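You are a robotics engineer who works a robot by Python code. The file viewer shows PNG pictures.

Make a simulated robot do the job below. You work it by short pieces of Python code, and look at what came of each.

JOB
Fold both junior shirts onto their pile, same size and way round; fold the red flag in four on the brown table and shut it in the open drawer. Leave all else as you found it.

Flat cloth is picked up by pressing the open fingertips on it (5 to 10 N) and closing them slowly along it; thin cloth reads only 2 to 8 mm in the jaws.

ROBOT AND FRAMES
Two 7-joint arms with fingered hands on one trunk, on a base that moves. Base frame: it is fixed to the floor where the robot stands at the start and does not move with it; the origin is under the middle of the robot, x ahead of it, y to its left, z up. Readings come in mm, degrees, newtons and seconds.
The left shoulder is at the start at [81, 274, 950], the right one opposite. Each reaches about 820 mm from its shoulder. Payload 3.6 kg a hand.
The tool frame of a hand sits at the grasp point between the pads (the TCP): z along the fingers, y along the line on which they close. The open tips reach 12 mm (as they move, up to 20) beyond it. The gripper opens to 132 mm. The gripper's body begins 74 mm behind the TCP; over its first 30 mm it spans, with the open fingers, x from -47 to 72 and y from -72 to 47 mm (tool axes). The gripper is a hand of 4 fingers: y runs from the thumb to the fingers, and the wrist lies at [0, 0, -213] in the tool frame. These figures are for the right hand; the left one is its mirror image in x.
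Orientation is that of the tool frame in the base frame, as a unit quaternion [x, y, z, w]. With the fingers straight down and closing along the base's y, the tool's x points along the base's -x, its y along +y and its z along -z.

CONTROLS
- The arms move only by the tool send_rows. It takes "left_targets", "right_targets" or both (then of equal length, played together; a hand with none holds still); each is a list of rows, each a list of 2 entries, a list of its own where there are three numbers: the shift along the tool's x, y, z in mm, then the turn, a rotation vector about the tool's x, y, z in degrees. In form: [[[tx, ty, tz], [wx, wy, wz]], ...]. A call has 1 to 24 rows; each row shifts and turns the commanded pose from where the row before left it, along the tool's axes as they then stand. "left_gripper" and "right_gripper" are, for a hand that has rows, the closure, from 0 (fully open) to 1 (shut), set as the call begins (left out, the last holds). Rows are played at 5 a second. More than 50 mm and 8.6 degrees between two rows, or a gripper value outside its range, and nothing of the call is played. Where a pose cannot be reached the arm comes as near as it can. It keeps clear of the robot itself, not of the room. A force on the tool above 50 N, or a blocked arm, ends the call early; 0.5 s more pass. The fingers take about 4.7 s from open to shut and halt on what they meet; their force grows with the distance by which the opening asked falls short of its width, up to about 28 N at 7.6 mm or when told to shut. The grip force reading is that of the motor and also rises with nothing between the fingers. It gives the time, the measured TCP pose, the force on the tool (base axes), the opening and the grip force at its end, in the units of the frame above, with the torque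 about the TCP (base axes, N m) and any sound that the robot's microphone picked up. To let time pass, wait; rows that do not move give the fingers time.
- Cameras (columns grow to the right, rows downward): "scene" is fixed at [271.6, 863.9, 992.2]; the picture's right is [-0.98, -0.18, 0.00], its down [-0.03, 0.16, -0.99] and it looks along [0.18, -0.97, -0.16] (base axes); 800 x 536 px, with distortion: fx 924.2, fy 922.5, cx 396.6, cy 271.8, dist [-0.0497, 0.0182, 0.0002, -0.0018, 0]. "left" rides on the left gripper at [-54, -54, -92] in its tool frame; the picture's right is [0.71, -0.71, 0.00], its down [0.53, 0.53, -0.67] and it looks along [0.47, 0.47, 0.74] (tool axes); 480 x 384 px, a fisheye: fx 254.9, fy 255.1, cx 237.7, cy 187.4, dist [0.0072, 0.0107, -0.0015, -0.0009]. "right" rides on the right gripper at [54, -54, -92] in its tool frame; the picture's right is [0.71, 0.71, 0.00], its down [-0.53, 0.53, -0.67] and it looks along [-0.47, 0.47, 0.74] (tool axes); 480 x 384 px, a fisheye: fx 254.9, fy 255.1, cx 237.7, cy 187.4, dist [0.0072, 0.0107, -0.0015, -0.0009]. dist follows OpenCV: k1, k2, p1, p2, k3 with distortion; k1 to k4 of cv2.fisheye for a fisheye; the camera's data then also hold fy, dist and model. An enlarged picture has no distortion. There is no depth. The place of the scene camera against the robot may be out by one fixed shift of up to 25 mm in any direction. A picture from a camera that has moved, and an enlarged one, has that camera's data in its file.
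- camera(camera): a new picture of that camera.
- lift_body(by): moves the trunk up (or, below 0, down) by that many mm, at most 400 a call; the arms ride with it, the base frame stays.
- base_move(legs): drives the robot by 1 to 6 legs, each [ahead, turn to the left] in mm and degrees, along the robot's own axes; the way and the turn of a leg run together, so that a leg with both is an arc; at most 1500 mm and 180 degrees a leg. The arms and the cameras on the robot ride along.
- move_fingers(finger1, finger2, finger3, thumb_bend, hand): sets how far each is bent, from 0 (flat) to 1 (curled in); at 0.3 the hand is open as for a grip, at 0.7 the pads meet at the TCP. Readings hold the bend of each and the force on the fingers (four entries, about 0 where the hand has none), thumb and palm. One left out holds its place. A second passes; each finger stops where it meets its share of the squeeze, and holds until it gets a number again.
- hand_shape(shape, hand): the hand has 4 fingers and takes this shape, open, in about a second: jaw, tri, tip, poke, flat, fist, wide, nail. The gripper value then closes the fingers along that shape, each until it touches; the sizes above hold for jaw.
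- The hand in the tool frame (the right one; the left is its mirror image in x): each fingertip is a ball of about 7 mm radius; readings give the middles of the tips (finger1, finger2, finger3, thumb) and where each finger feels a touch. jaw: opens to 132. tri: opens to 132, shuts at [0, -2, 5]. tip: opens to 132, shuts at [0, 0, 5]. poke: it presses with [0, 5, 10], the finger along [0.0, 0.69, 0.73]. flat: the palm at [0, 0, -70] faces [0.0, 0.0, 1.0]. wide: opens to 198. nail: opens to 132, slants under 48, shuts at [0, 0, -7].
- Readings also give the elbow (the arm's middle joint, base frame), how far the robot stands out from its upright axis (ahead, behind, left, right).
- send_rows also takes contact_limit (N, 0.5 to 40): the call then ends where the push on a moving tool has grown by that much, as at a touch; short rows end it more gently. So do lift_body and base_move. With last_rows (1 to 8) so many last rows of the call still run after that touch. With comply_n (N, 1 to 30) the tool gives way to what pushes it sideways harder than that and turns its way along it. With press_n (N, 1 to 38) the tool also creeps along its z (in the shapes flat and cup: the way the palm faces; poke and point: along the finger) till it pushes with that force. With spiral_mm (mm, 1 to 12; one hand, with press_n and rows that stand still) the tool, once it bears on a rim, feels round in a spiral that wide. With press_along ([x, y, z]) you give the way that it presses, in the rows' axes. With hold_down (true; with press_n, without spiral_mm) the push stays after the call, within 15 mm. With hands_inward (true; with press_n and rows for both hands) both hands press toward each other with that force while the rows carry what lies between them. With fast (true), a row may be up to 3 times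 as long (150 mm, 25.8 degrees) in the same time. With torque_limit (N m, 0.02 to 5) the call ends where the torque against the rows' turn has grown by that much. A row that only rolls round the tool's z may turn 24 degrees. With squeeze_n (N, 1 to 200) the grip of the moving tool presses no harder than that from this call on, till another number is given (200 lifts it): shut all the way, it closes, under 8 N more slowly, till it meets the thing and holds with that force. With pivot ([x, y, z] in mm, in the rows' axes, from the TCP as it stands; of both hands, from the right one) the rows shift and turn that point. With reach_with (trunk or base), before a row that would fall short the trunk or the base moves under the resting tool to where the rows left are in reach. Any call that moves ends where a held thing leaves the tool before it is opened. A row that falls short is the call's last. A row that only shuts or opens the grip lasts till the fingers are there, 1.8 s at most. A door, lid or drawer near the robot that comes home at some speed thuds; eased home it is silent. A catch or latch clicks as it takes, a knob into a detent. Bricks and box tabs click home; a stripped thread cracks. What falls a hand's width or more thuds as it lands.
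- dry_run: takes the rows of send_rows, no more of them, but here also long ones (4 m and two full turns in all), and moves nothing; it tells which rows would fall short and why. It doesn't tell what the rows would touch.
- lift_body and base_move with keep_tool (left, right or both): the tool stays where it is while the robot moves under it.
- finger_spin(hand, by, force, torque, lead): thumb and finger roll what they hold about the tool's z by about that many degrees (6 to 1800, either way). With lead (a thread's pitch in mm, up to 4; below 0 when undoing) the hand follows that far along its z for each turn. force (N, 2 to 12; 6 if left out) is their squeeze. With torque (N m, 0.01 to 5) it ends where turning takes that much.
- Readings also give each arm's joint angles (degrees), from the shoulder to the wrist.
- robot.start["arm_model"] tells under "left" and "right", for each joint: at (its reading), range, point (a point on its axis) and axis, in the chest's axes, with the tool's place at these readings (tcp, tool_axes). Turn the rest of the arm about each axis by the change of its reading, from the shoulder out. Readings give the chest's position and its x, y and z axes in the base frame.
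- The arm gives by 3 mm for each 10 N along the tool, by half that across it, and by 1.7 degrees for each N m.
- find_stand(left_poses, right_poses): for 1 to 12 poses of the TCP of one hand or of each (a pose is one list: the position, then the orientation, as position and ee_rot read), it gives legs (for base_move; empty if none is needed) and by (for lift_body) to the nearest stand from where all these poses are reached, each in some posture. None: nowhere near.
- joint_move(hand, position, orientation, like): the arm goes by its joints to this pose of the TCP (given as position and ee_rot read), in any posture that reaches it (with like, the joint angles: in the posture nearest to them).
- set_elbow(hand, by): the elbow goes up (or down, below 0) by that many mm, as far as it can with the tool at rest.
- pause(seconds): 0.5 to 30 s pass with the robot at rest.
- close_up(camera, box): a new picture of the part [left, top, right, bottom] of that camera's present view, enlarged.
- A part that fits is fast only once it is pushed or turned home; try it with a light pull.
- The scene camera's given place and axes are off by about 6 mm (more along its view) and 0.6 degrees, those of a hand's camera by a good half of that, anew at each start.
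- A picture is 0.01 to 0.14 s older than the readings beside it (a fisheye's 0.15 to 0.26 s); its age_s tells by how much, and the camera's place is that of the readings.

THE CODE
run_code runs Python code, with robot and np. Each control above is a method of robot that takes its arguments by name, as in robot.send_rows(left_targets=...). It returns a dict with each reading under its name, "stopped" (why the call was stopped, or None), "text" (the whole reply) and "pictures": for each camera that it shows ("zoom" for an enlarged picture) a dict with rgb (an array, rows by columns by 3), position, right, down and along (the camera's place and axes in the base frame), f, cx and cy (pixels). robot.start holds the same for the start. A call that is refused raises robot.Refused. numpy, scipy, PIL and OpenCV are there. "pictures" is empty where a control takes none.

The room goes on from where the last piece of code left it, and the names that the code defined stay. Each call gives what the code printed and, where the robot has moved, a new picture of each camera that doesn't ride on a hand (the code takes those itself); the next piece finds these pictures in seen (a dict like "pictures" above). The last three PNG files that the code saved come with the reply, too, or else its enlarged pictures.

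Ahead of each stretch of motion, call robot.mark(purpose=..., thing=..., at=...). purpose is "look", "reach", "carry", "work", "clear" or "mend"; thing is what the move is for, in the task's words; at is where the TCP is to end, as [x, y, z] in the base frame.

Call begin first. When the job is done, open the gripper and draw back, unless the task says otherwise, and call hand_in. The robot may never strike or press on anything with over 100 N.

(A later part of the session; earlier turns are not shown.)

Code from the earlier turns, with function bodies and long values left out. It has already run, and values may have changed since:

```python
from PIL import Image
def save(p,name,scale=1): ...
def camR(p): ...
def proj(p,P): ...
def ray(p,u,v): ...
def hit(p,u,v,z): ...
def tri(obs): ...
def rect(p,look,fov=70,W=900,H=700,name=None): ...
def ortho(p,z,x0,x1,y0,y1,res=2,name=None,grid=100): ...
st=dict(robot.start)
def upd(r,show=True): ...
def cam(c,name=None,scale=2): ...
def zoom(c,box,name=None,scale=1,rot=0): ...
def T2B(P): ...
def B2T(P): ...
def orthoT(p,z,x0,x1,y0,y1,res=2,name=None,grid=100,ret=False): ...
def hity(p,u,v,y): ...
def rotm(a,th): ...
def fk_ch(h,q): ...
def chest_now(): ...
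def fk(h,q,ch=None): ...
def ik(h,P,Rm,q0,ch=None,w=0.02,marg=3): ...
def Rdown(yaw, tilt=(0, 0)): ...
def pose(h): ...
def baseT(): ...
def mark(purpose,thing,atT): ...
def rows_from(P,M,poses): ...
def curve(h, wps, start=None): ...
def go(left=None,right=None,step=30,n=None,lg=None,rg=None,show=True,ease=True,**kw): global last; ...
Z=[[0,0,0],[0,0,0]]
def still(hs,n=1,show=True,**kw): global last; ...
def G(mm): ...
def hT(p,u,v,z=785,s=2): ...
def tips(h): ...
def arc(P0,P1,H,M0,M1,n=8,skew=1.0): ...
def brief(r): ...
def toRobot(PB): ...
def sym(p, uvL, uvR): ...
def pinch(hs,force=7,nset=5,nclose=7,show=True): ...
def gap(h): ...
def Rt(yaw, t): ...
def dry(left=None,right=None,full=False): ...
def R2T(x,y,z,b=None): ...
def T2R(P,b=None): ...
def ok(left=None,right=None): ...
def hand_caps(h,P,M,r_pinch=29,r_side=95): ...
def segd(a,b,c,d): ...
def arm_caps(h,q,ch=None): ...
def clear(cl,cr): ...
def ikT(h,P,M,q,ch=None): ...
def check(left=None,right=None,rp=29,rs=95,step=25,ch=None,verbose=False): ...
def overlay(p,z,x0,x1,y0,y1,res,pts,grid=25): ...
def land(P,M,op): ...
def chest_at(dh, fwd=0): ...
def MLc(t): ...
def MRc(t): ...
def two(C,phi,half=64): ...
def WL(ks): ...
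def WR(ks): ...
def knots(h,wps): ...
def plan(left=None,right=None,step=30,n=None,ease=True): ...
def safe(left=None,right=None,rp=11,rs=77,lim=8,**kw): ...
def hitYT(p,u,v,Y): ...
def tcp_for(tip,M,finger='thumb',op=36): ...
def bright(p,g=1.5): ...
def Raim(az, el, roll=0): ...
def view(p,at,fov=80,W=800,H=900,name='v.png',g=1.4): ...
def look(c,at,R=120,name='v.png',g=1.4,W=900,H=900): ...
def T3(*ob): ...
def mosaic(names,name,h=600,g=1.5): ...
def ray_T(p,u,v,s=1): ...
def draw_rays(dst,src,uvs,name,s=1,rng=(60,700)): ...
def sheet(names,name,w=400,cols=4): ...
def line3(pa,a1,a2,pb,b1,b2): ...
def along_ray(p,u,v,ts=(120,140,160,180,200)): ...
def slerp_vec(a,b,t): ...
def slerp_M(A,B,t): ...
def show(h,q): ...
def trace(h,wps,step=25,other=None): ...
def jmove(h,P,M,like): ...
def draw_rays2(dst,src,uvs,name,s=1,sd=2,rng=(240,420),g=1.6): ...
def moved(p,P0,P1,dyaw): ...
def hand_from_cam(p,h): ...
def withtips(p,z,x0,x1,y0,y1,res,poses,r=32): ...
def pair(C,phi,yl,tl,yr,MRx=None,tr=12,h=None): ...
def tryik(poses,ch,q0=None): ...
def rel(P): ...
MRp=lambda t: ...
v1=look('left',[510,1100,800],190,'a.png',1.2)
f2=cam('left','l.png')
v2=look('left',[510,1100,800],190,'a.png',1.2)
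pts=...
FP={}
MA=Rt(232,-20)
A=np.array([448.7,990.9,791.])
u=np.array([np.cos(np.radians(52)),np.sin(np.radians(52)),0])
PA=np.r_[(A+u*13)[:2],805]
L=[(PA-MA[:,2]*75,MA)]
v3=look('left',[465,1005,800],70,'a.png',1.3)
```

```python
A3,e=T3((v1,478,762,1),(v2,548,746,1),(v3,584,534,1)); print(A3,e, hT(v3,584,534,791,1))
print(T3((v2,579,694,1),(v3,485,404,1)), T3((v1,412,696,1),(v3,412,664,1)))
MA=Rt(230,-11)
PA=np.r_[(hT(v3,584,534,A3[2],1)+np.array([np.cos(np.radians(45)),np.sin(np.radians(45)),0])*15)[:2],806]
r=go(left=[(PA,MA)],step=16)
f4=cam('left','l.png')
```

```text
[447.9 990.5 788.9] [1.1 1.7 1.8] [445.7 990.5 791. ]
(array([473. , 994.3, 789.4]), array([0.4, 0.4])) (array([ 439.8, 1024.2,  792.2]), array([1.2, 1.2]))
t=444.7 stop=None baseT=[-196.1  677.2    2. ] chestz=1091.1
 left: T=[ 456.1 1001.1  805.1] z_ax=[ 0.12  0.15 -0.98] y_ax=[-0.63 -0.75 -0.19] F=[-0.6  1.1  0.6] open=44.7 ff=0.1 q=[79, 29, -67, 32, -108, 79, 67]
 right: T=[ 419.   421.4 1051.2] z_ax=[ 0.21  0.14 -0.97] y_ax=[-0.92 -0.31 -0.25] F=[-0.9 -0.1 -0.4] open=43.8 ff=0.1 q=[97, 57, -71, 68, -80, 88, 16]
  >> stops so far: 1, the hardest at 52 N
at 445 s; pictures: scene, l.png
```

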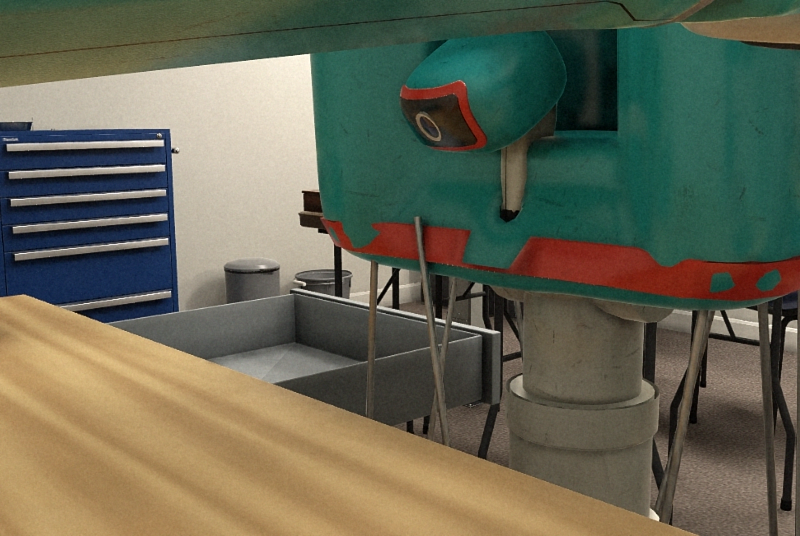

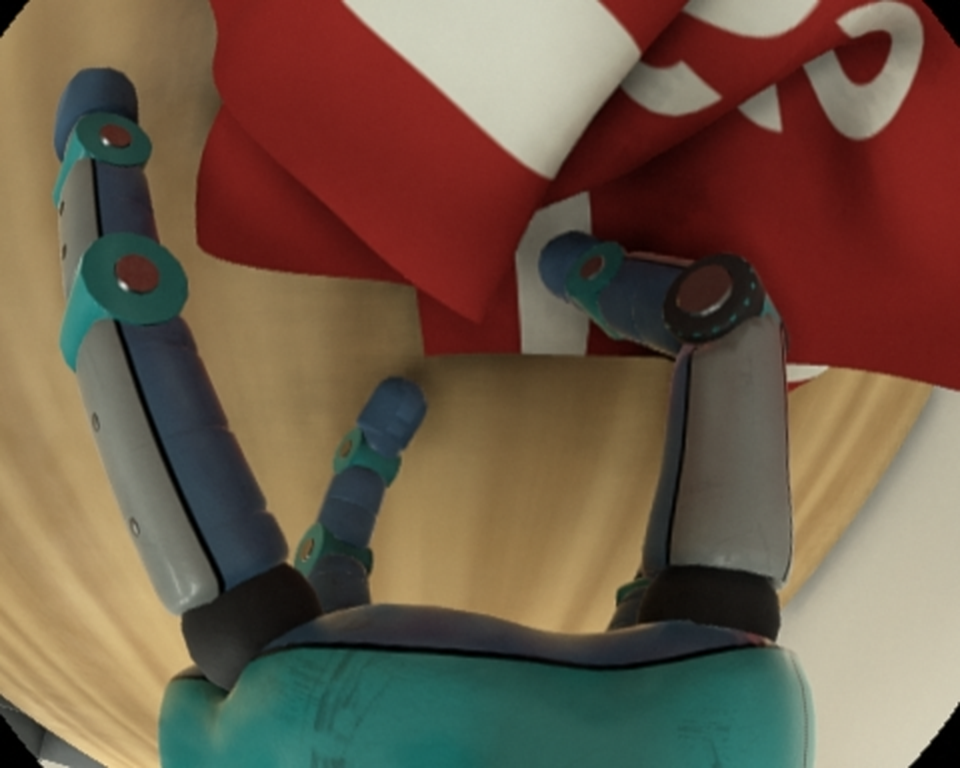

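```python
MA=Rt(230,-6)
P1=np.array([456,1001,799.])
r=dry(left=[(P1-[0,0,3],MA)])
if r['text'].startswith('every'):
    go(left=[(P1,MA)],n=2,show=False)
    pinch(['left'])
    print(gap('left'))
    f4=cam('left','l.png')
```

```text
[1 rows] every row is in reach
t=451.0 stop=None baseT=[-196.1  677.2    2. ] chestz=1091.1
 left: T=[ 453.4 1001.4  794.3] z_ax=[ 0.07  0.08 -0.99] y_ax=[-0.64 -0.76 -0.11] F=[-0.7  0.8  6.7] open=0.0 ff=28.5 q=[81, 21, -64, 13, -104, 78, 55]
 right: T=[ 418.8  421.5 1051.3] z_ax=[ 0.21  0.14 -0.97] y_ax=[-0.92 -0.31 -0.25] F=[-0.9 -0.2 -0.4] open=43.8 ff=0.0 q=[97, 57, -71, 68, -80, 88, 16]
  >> stops so far: 1, the hardest at 52 N
touch z {'left': np.float64(795.0000000000002)} {'left': [[-75.5, 0.0, 4.0], [0.4, 3.8, 6.1], [74.7, -0.2, 3.4], [0.0, -2.3, 6.5]]}
6.1
at 451 s; pictures: scene, l.png
```

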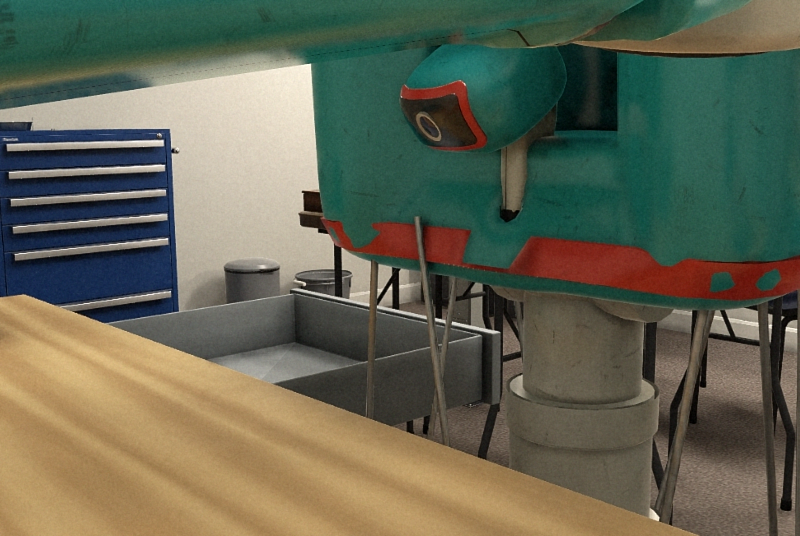

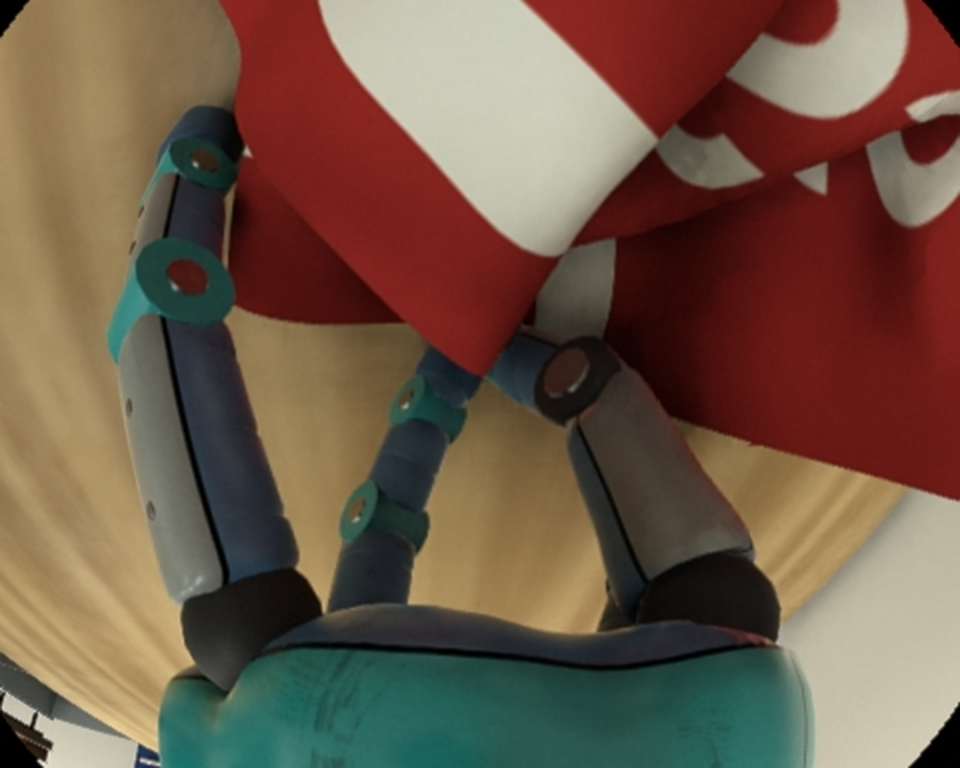

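```python
mark('work','red flag',[200,890,860])
L=[(np.array([440,985,812.]),Rt(228,-8)),(np.array([385,935,842.]),Rt(215,-12))]
r=go(left=L,step=20)
print(gap('left'))
f4=cam('left','l.png')
```

```text
t=452.7 stop=None baseT=[-196.1  677.2    2. ] chestz=1091.0
 left: T=[384.2 935.7 838.2] z_ax=[ 0.17  0.12 -0.98] y_ax=[-0.8  -0.56 -0.21] F=[-0.   1.4  0.8] open=0.0 ff=3.4 q=[75, 43, -67, 76, -109, 86, 80]
 right: T=[ 419.2  421.5 1050.9] z_ax=[ 0.21  0.14 -0.97] y_ax=[-0.92 -0.31 -0.25] F=[-0.4 -0.1 -0.2] open=43.8 ff=0.0 q=[97, 57, -71, 68, -80, 88, 16]
  >> stops so far: 1, the hardest at 52 N
10.1
at 453 s; pictures: scene, l.png
```

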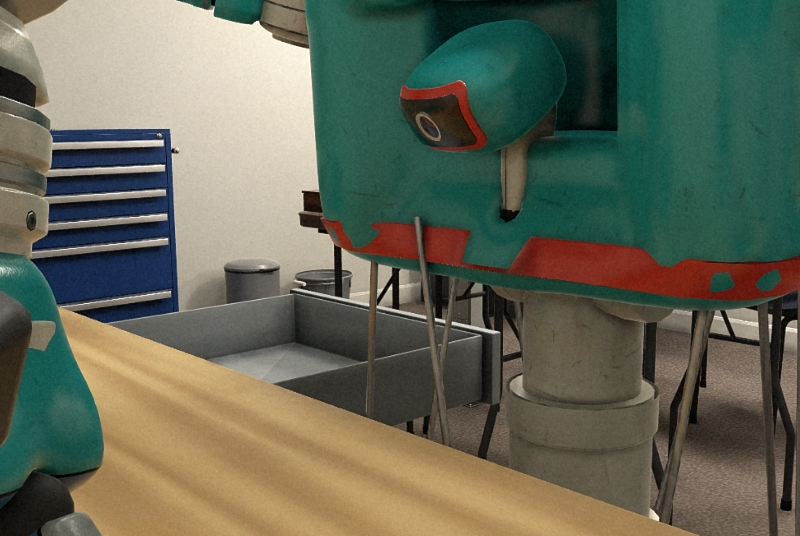

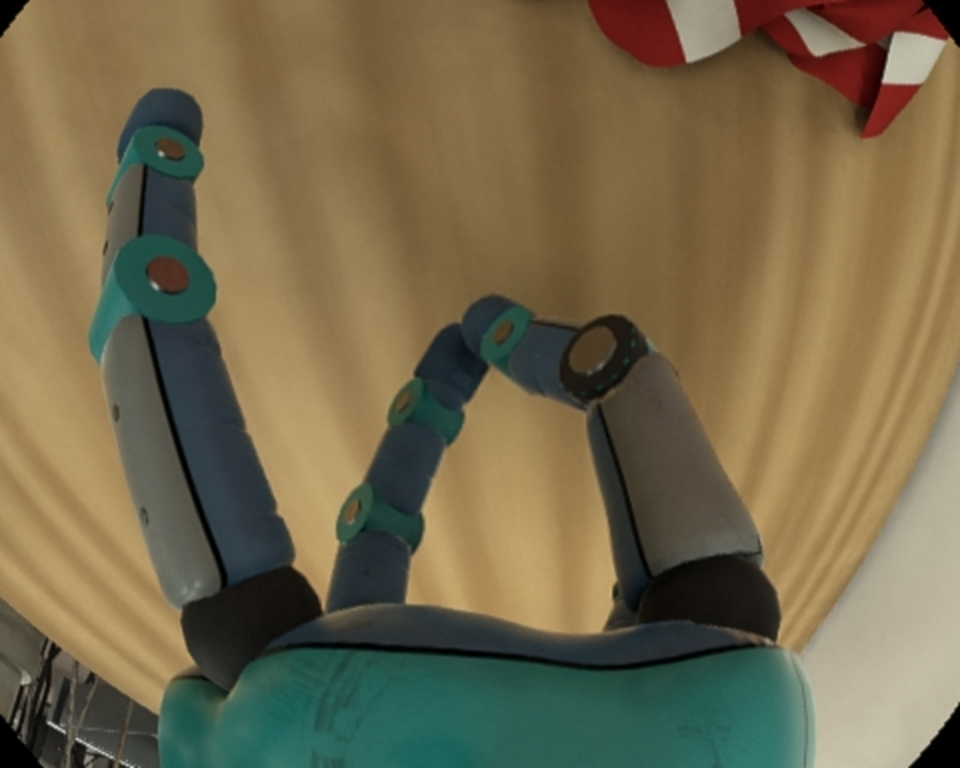

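```python
print(last['text'])
v4=look('left',[480,1010,800],110,'a.png',1.3); zoom('scene',[0,200,400,536],'z.png');
```

```text
time_s: 452.7
left_position: [395.0, 727.5, 838.2]
left_ee_rot: [0.994, -0.022, 0.002, -0.104]
left_force: [-1.1, 0.8, 0.8]
left_ft_torque: [-0.15, -0.16, -0.02]
left_opening: 0.0
left_finger_force: 3.4
left_shape: tip
left_bend: [0.2, 0.71, 0.2, 0.7]
left_finger forces: [0.0, 0.0, 0.0, 0.1, 0.1, 0.0]
left_fingertips: [[-82.2, 0.4, 2.1], [-0.1, 5.1, 5.1], [83.2, -0.1, -0.1], [0.2, -5.0, 4.9]]
left_joint angles: [75.3, 43.0, -66.9, 75.9, -109.2, 85.9, 80.4]
left_elbow: [112.1, 615.0, 1062.9]
right_position: [824.8, 443.0, 1050.9]
right_ee_rot: [0.979, -0.156, -0.012, -0.129]
right_force: [-0.2, -0.4, -0.2]
right_ft_torque: [0.07, -0.03, 0.0]
right_opening: 43.8
right_finger_force: 0.0
right_shape: tip
right_bend: [0.06, 0.57, 0.06, 0.57]
right_finger forces: [0.0, 0.1, 0.1, 0.0, 0.0, 0.0]
right_fingertips: [[96.4, -0.5, -8.7], [0.6, 27.9, 5.5], [-96.2, -0.2, -10.4], [0.7, -27.5, 5.3]]
right_joint angles: [97.2, 57.2, -71.0, 68.2, -80.2, 87.7, 15.7]
right_elbow: [780.9, 109.0, 1191.0]
left joints allow a turn about the tool's z of: [250.0, -120.0]
trunk travel left (down, up): [-368.0, 307.0]
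robot x, y, heading: [247.9, 109.5, 54.6]
stands out: [680.0, 260.0, 470.0, 500.0]
chest position: [253.8, 118.4, 1091.0]
chest axes: [[0.5784, 0.814, -0.0539], [-0.8152, 0.5792, 0.0001], [0.0312, 0.0439, 0.9985]]
stops so far: 1, the hardest at 52 N
at 453 s; pictures: a.png, z.png
```

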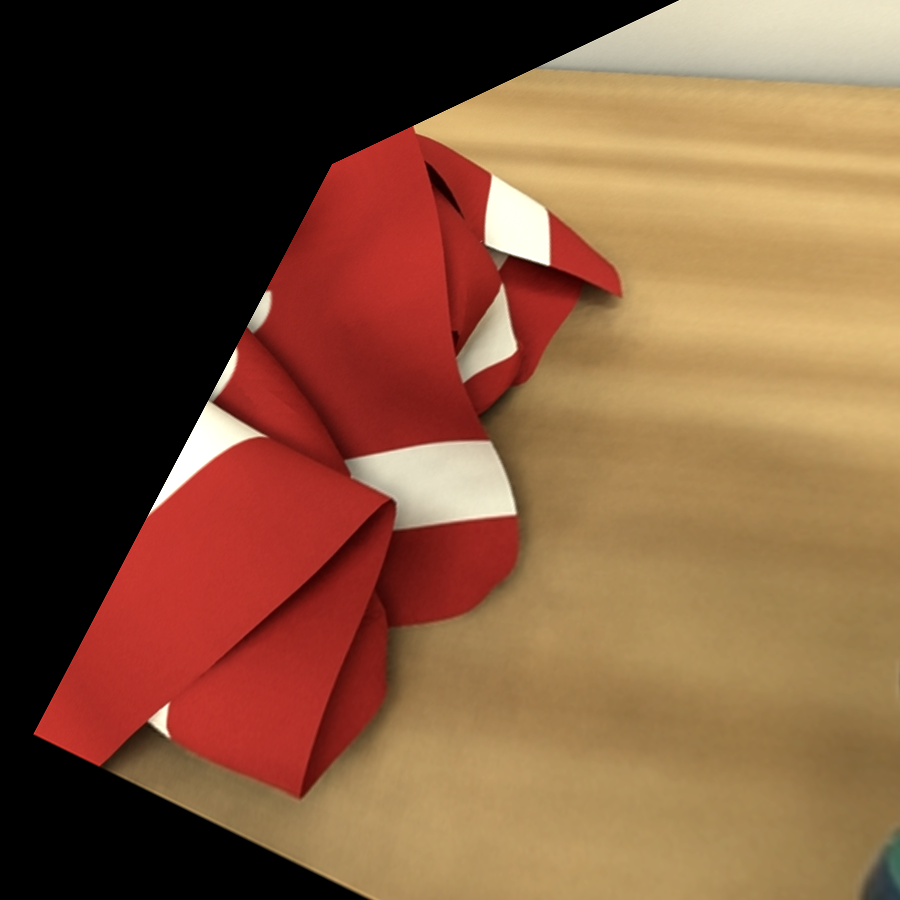

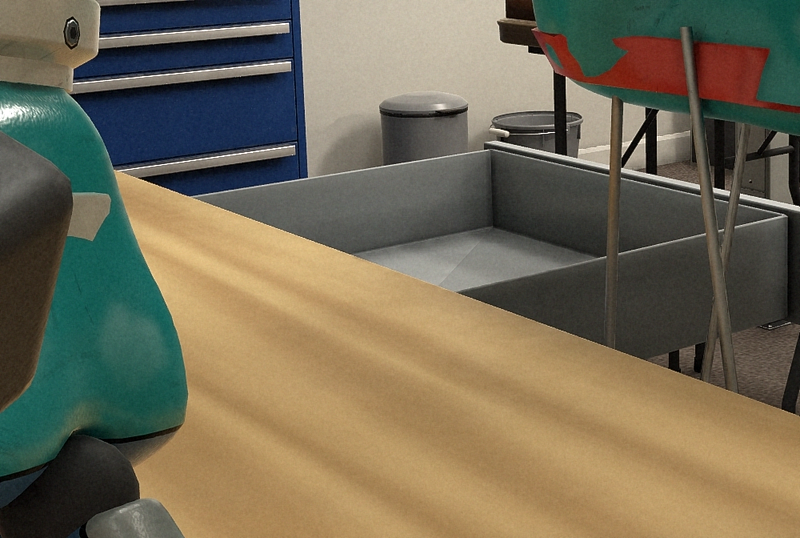

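```python
for uv in [(495,592),(450,620),(518,550),(517,516),(490,441),(398,528),(388,626)]: print(uv,hT(v4,*uv,788,1),hT(v4,*uv,796,1))
mark('mend','red flag',[462,1008,795])
r=upd(robot.base_move(legs=[[20,-3]]))
MA=Rt(226,-1)
L=[(np.array([455,998,858.]),MA)]
dry(left=L+[(np.array([466,1012,794.]),MA)])
r=safe(left=L,step=18,lg=G(46))
f5=cam('left','l.png'); v5=look('left',[465,1005,795],60,'a.png',1.4)
```

```text
(495, 592) [449.3 996.4 788. ] [445.8 996.6 796. ]
(450, 620) [ 441.5 1006.1  788. ] [ 438.4 1005.8  796. ]
(518, 550) [460.7 991.6 788. ] [456.5 992.  796. ]
(517, 516) [470.1 992.2 788. ] [465.4 992.7 796. ]
(490, 441) [ 492.5 1000.5  788. ] [ 486.6 1000.5  796. ]
(398, 528) [ 463.8 1021.2  788. ] [ 459.4 1020.1  796. ]
(388, 626) [ 438.7 1019.9  788. ] [ 435.7 1018.8  796. ]
t=454.1 stop=None baseT=[-181.3  681.3   -0.8] chestz=1091.2
 left: T=[416.9 908.1 838.4] z_ax=[ 0.17  0.11 -0.98] y_ax=[-0.83 -0.52 -0.21] F=[0.4 1.1 0.7] open=0.0 ff=2.8 q=[75, 43, -67, 76, -109, 86, 80]
 right: T=[ 424.1  392.6 1051.3] z_ax=[ 0.22  0.13 -0.97] y_ax=[-0.93 -0.27 -0.25] F=[-1.  -0.2 -0.4] open=43.8 ff=0.1 q=[97, 57, -71, 68, -80, 88, 16]
  >> stops so far: 1, the hardest at 52 N
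[5 rows] every row is in reach
n 4 hands (387.1, 'wrist', 'sideB', 0) arms (387.7, 'fore', 'sideB', 0) ik err 0.0 q end {'left': [78, 41, -62, 45, -99, 89, 65], 'right': [97, 57, -71, 68, -80, 88, 16]}
[3 rows] every row is in reach
t=455.8 stop=None baseT=[-181.3  681.3   -0.7] chestz=1091.2
 left: T=[454.4 998.6 857.9] z_ax=[ 0.01  0.01 -1.  ] y_ax=[-0.69 -0.72 -0.01] F=[-0.3  0.3 -0.2] open=45.8 ff=0.0 q=[78, 41, -62, 45, -99, 90, 66]
 right: T=[ 424.4  393.6 1051.3] z_ax=[ 0.22  0.13 -0.97] y_ax=[-0.93 -0.27 -0.25] F=[-0.8 -0.2 -0.2] open=43.8 ff=0.1 q=[97, 57, -71, 68, -80, 88, 16]
  >> stops so far: 1, the hardest at 52 N
at 456 s; pictures: scene, l.png, a.png
```

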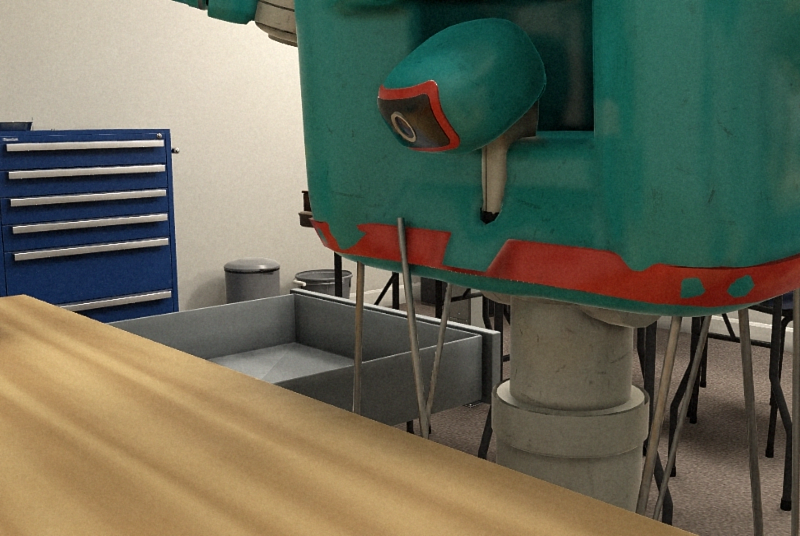

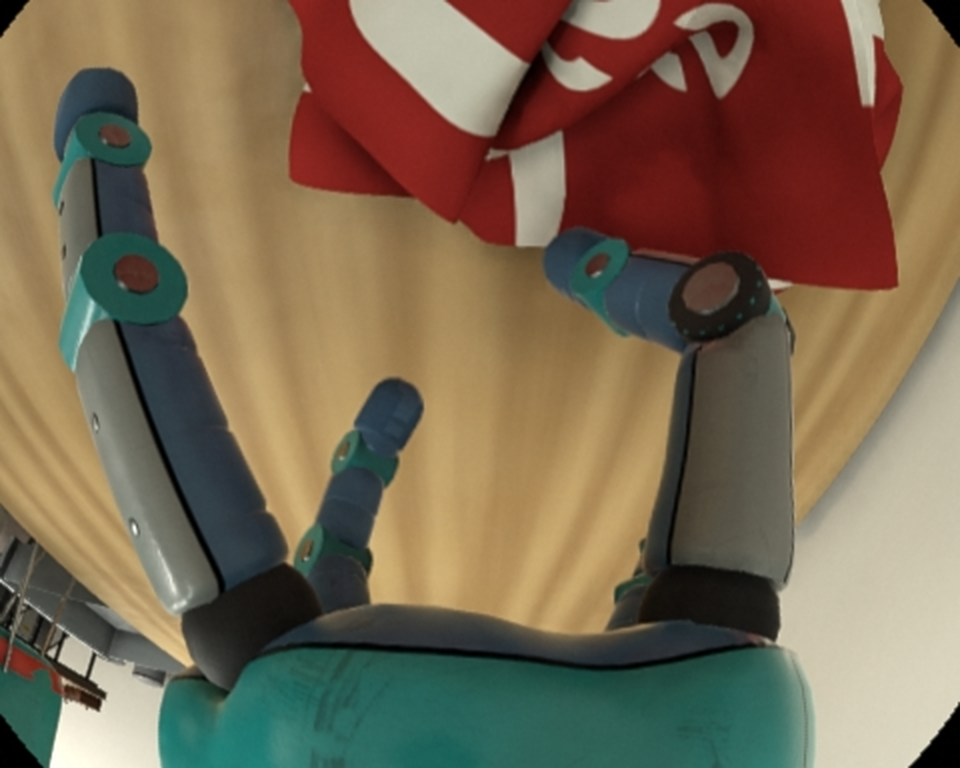

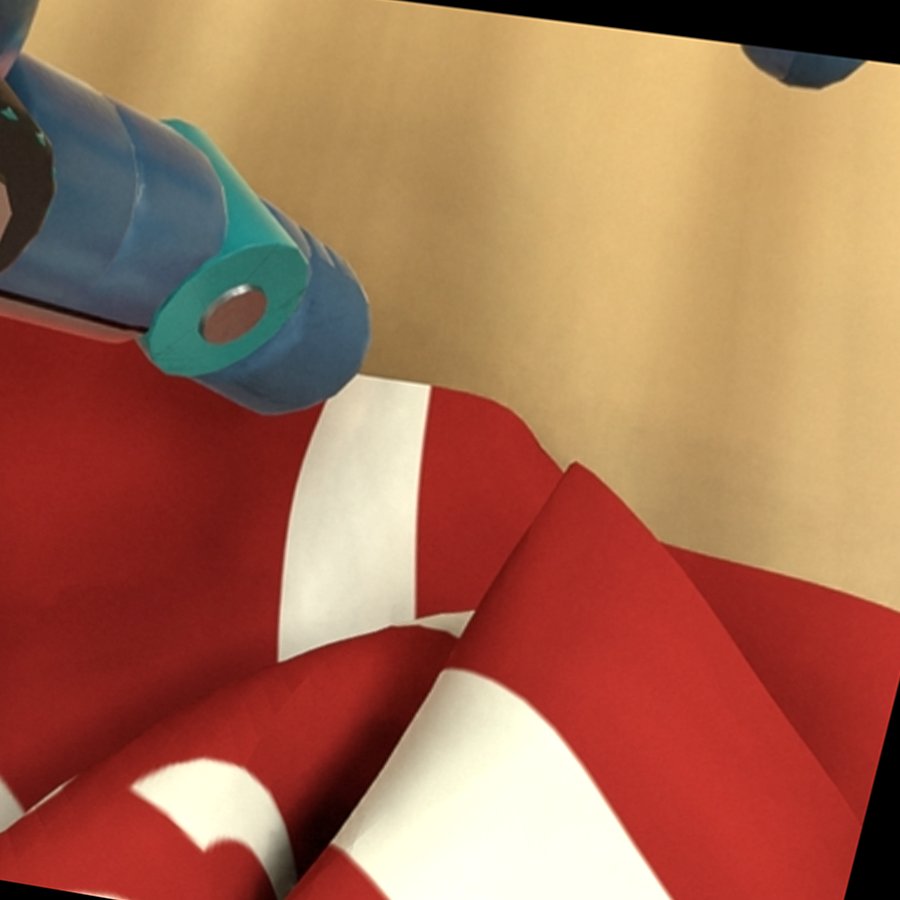

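```python
print(T3((v4,517,516,1),(v5,431,386,1)),T3((v4,490,441,1),(v5,357,375,1)),T3((v4,495,592,1),(v5,530,430,1)))
for z in (784,790): print(hT(v5,530,430,z,1),hT(v5,431,386,z,1),hT(v5,415,620,z,1),hT(v5,280,660,z,1))
MA=Rt(222,0); PA=np.array([459,1004,799.])
Image.fromarray(withtips(f5,788,380,560,920,1100,0.22,[(PA,MA)],29)).save('o.png')
```

```text
(array([470. , 992.3, 788. ]), array([0.1, 0.1])) (array([ 478.2, 1001. ,  806.4]), array([0.9, 0.9])) (array([453.9, 995. , 781.2]), array([1.8, 1.8]))
[455.1 994.9 784. ] [470.4 990.4 784. ] [ 466.2 1025.6  784. ] [ 482.9 1034.1  784. ]
[455.  997.8 790. ] [469.7 993.4 790. ] [ 465.7 1027.4  790. ] [ 481.8 1035.6  790. ]
at 456 s; pictures: o.png
```

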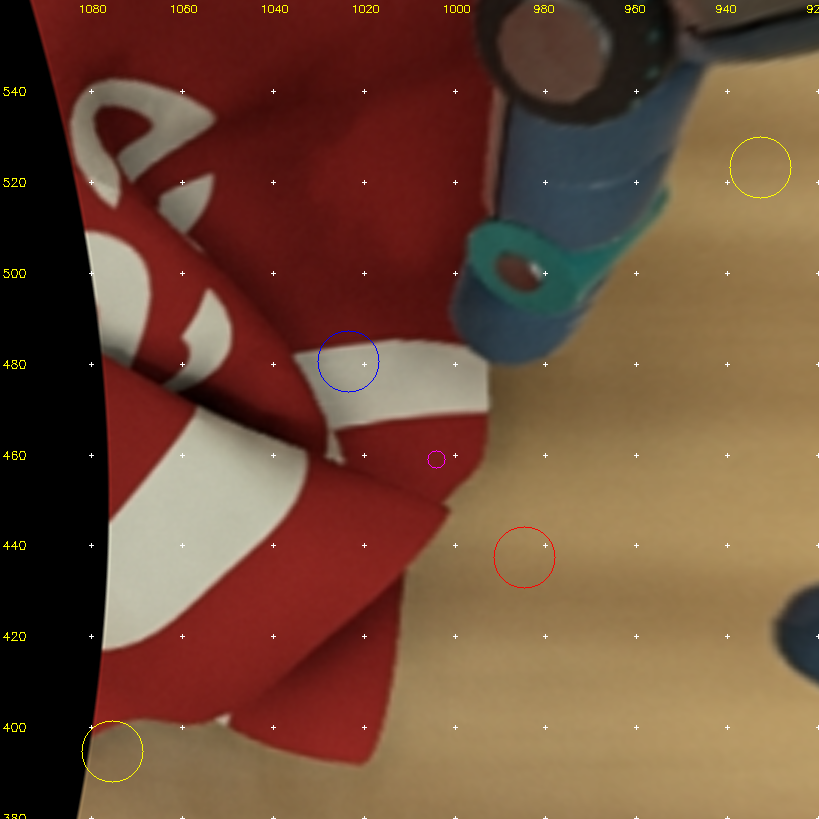

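```python
MA=Rt(222,0); PA=np.array([457,1002,799.])
go(left=[(PA+[0,0,25],MA),(PA,MA)],step=16,show=False)
still(['left'],4,press_n=7)
print(st['left_finger forces'],st.get('left_touch'))
f6=cam('left','l.png')
```

```text
t=458.3 stop=None baseT=[-181.3  681.3   -0.7] chestz=1091.3
 left: T=[ 457.5 1002.3  793.4] z_ax=[ 0. -0. -1.] y_ax=[-0.74 -0.67 -0.  ] F=[-2.5  1.3  6.8] open=46.7 ff=0.0 q=[75, 36, -64, 35, -100, 83, 56]
 right: T=[ 423.7  393.2 1051.3] z_ax=[ 0.22  0.13 -0.97] y_ax=[-0.93 -0.27 -0.25] F=[-0.7 -0.2 -0.3] open=43.8 ff=0.0 q=[97, 57, -71, 68, -80, 88, 16]
  >> stops so far: 1, the hardest at 52 N
[0.0, 5.2, 0.0, 0.0, 0.0, 0.1] [None, [1.2, 29.9, 12.7], None, None]
at 458 s; pictures: scene, l.png
```

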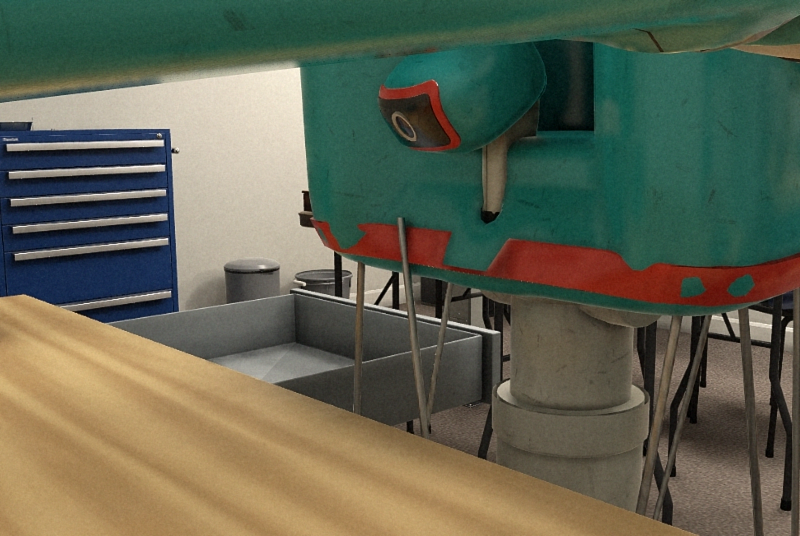

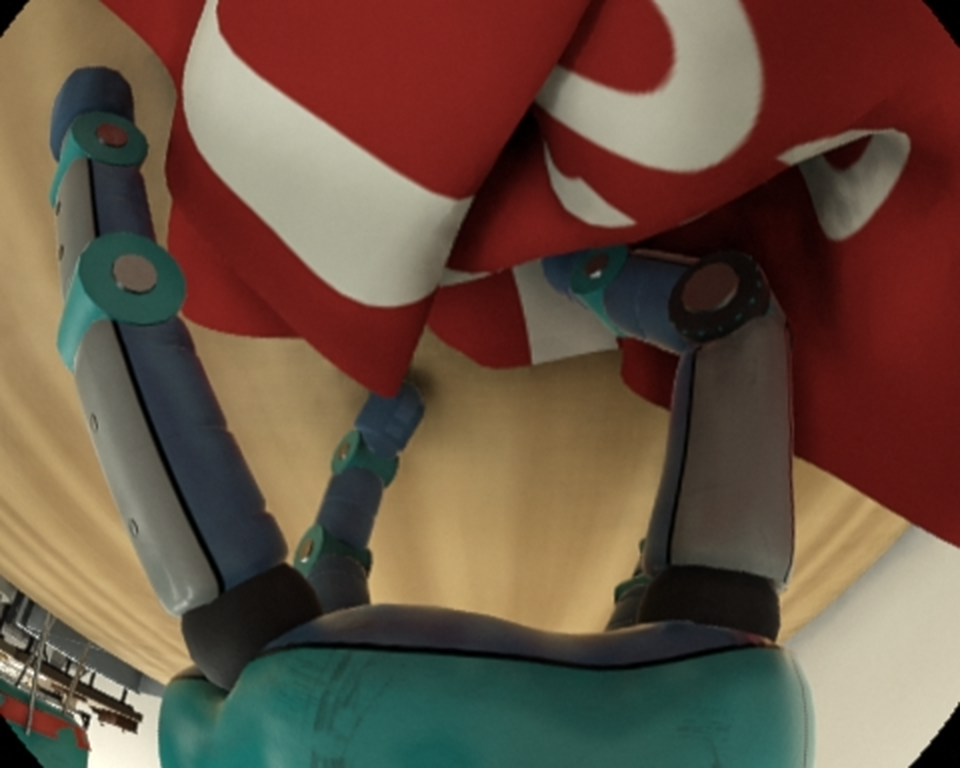

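```python
print(st['left_fingertips'])
r=upd(robot.send_rows(left_targets=[[[0,0,0],[-2,0,0]],Z,Z],press_n=8))
print(st['left_finger forces'],st.get('left_touch'),st['left_fingertips'])
```

```text
[[-98.0, 0.4, -10.5], [0.6, 29.4, 5.2], [95.4, -0.9, -8.1], [0.3, -30.0, 5.4]]
t=459.2 stop=None baseT=[-181.3  681.3   -0.7] chestz=1091.3
 left: T=[ 458.6 1002.9  793.5] z_ax=[-0.02 -0.01 -1.  ] y_ax=[-0.74 -0.67  0.02] F=[-0.7  2.1  8.3] open=46.4 ff=0.0 q=[76, 34, -64, 30, -99, 84, 53]
 right: T=[ 423.8  393.1 1051.2] z_ax=[ 0.22  0.13 -0.97] y_ax=[-0.93 -0.27 -0.25] F=[-0.7 -0.6 -0.3] open=43.8 ff=0.1 q=[97, 57, -71, 68, -80, 88, 16]
  >> stops so far: 1, the hardest at 52 N
[0.0, 0.0, 0.0, 0.0, 0.1, 0.1] [None, [1.2, 29.9, 12.7], None, None] [[-98.0, 0.4, -10.5], [-0.1, 29.3, 5.2], [95.4, -0.9, -8.1], [0.0, -29.0, 4.8]]
at 459 s; pictures: scene
```

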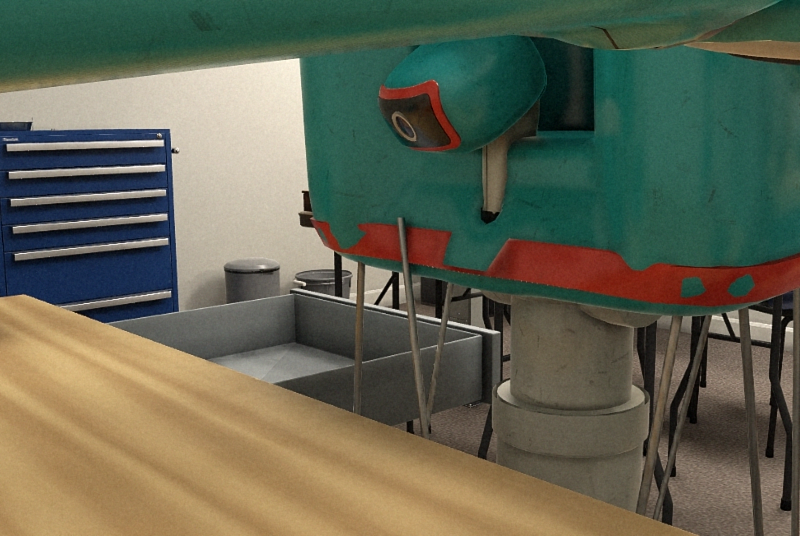

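```python
r=upd(robot.send_rows(left_targets=[[[0,0,0],[0.6,0,0]]]+[Z]*7,press_n=8,left_gripper=1))
print(gap('left'),st['left_finger forces'])
f6=cam('left','l.png')
```

```text
t=461.4 stop=None baseT=[-181.3  681.3   -0.7] chestz=1091.3
 left: T=[ 458.3 1001.6  795.1] z_ax=[-0.01 -0.01 -1.  ] y_ax=[-0.74 -0.67  0.02] F=[-2.6  0.1 11.8] open=0.0 ff=10.1 q=[76, 34, -64, 32, -99, 84, 54]
 right: T=[ 423.4  392.8 1051.6] z_ax=[ 0.22  0.13 -0.97] y_ax=[-0.93 -0.27 -0.25] F=[-0.6 -0.1  0. ] open=43.8 ff=0.1 q=[97, 57, -71, 68, -80, 88, 16]
  >> stops so far: 1, the hardest at 52 N
13.1 [0.0, 10.4, 0.0, 0.0, 0.0, 0.0]
at 461 s; pictures: scene, l.png
```

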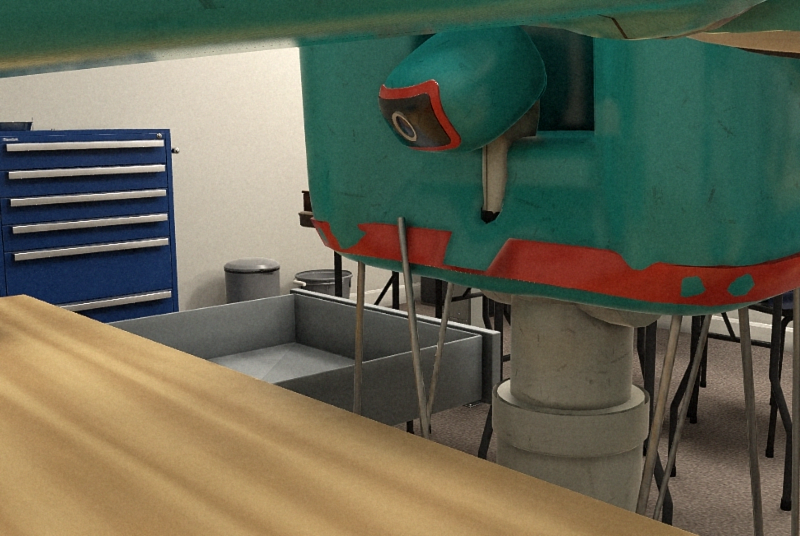

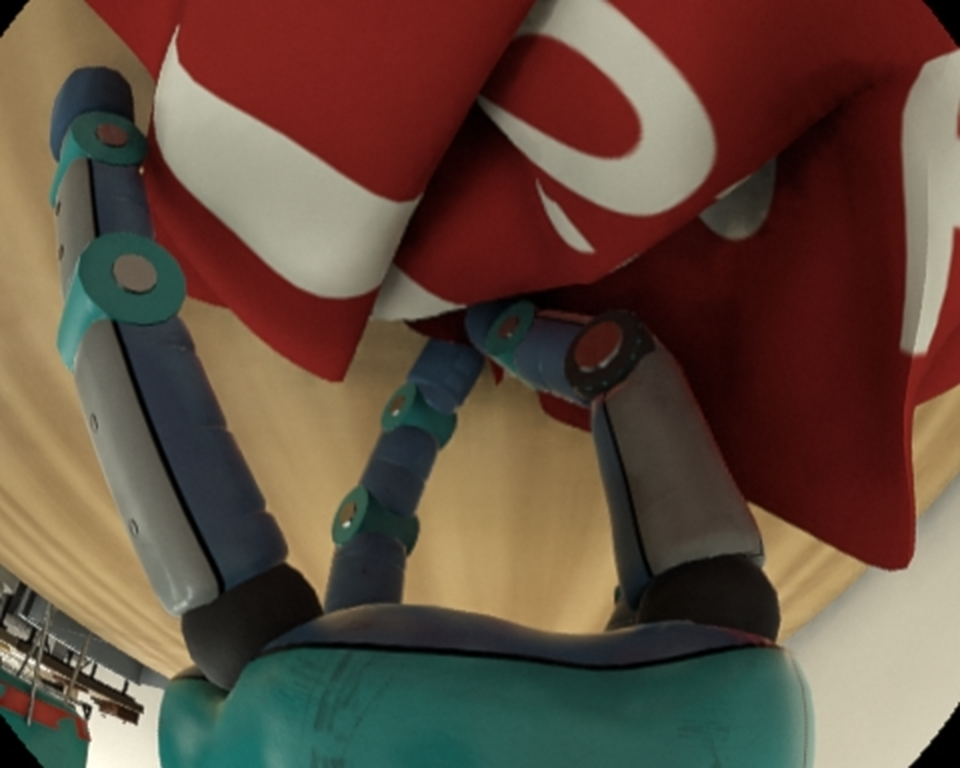

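```python
still(['left'],2,show=False); print(gap('left'),st['left_finger_force'])
mark('work','red flag',[200,890,860])
L=[(np.array([452,996,806.]),Rt(222,-1)),(np.array([425,972,828.]),Rt(218,-8))]
r=go(left=L,step=12)
print(gap('left'))
f4=cam('left','l.png')
```

```text
7.4 27.8
t=465.9 stop=None baseT=[-181.3  681.3   -0.8] chestz=1091.0
 left: T=[424.5 973.8 822.6] z_ax=[ 0.11  0.09 -0.99] y_ax=[-0.78 -0.61 -0.14] F=[-0.2  0.6  0.3] open=0.0 ff=28.0 q=[73, 47, -66, 69, -105, 84, 75]
 right: T=[ 424.3  393.2 1051.1] z_ax=[ 0.22  0.13 -0.97] y_ax=[-0.93 -0.27 -0.25] F=[-0.7 -0.  -0.3] open=43.8 ff=0.1 q=[97, 57, -71, 68, -80, 88, 16]
  >> stops so far: 1, the hardest at 52 N
7.4
at 466 s; pictures: scene, l.png
```

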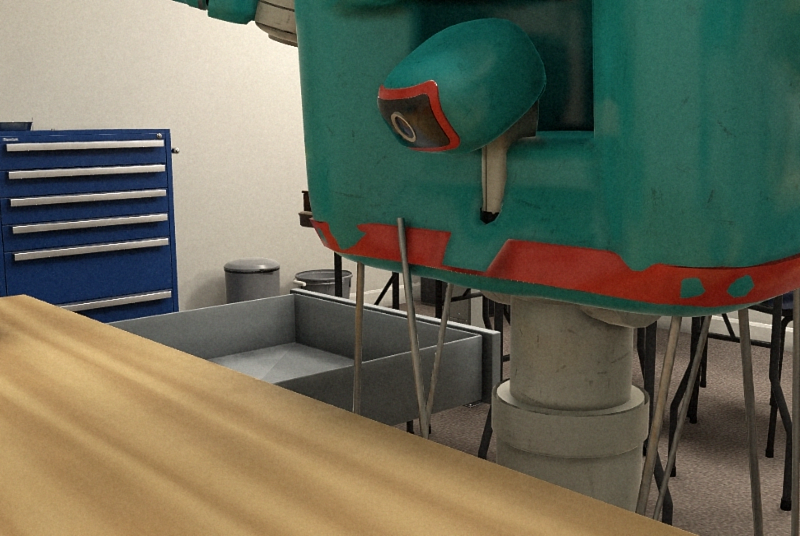

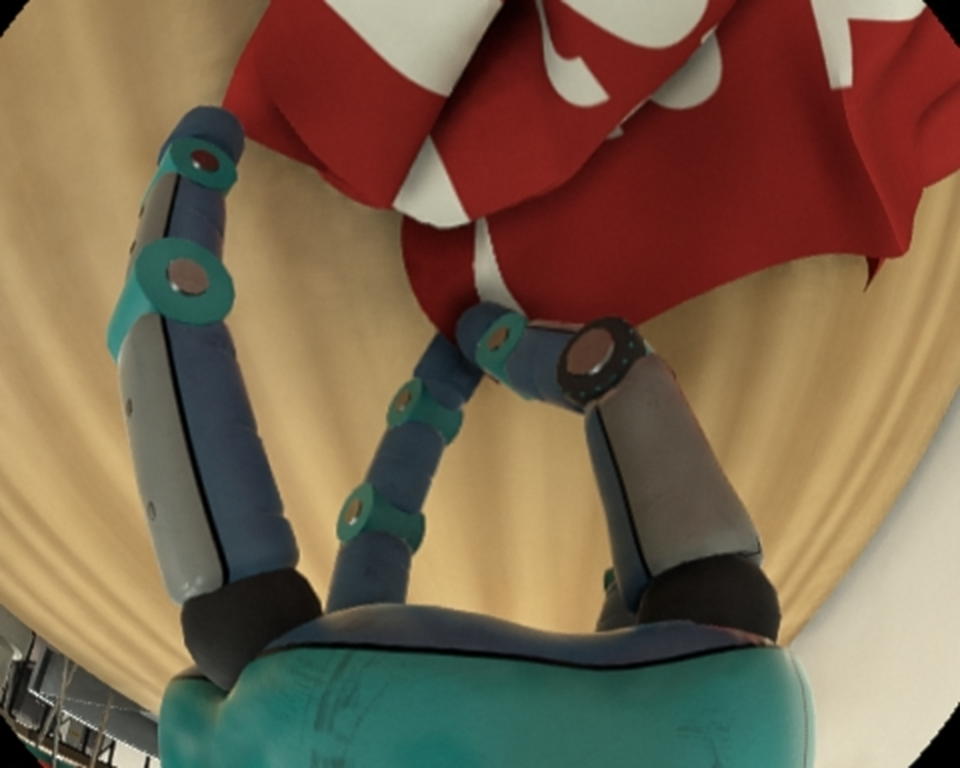

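```python
L=[(np.array([270,900,865.]),Rt(200,-22))]
R=[(np.array([440,640,990.]),Rdown(205,(28,28)))]
r=safe(left=L,right=R,rp=29,rs=95,step=25)
print(gap('left'))
pl=cam('left','l.png'); pr=cam('right','r.png'); w1=look('right',[440,1000,800],220,'a.png',1.2)
```

```text
n 9 hands (172.6, 'sideA', 'sideB', 8) arms (200.7, 'fore', 'sideB', 8) ik err 0.0 q end {'left': [71, 58, -68, 124, -118, 92, 101], 'right': [91, 39, -70, 80, -97, 55, 36]}
[7 rows] every row is in reach
t=469.2 stop=None baseT=[-181.3  681.3   -0.8] chestz=1091.0
 left: T=[269.9 901.3 865.8] z_ax=[ 0.35  0.12 -0.93] y_ax=[-0.87 -0.31 -0.37] F=[0.1 2.  0.5] open=0.0 ff=28.0 q=[70, 59, -67, 125, -118, 92, 100]
 right: T=[440.7 639.6 990.4] z_ax=[ 0.45  0.45 -0.77] y_ax=[-0.76 -0.26 -0.6 ] F=[-0.7 -0.5 -0.3] open=43.8 ff=0.0 q=[91, 39, -70, 80, -97, 56, 37]
  >> stops so far: 1, the hardest at 52 N
5.9
at 469 s; pictures: scene, l.png, r.png, a.png
```

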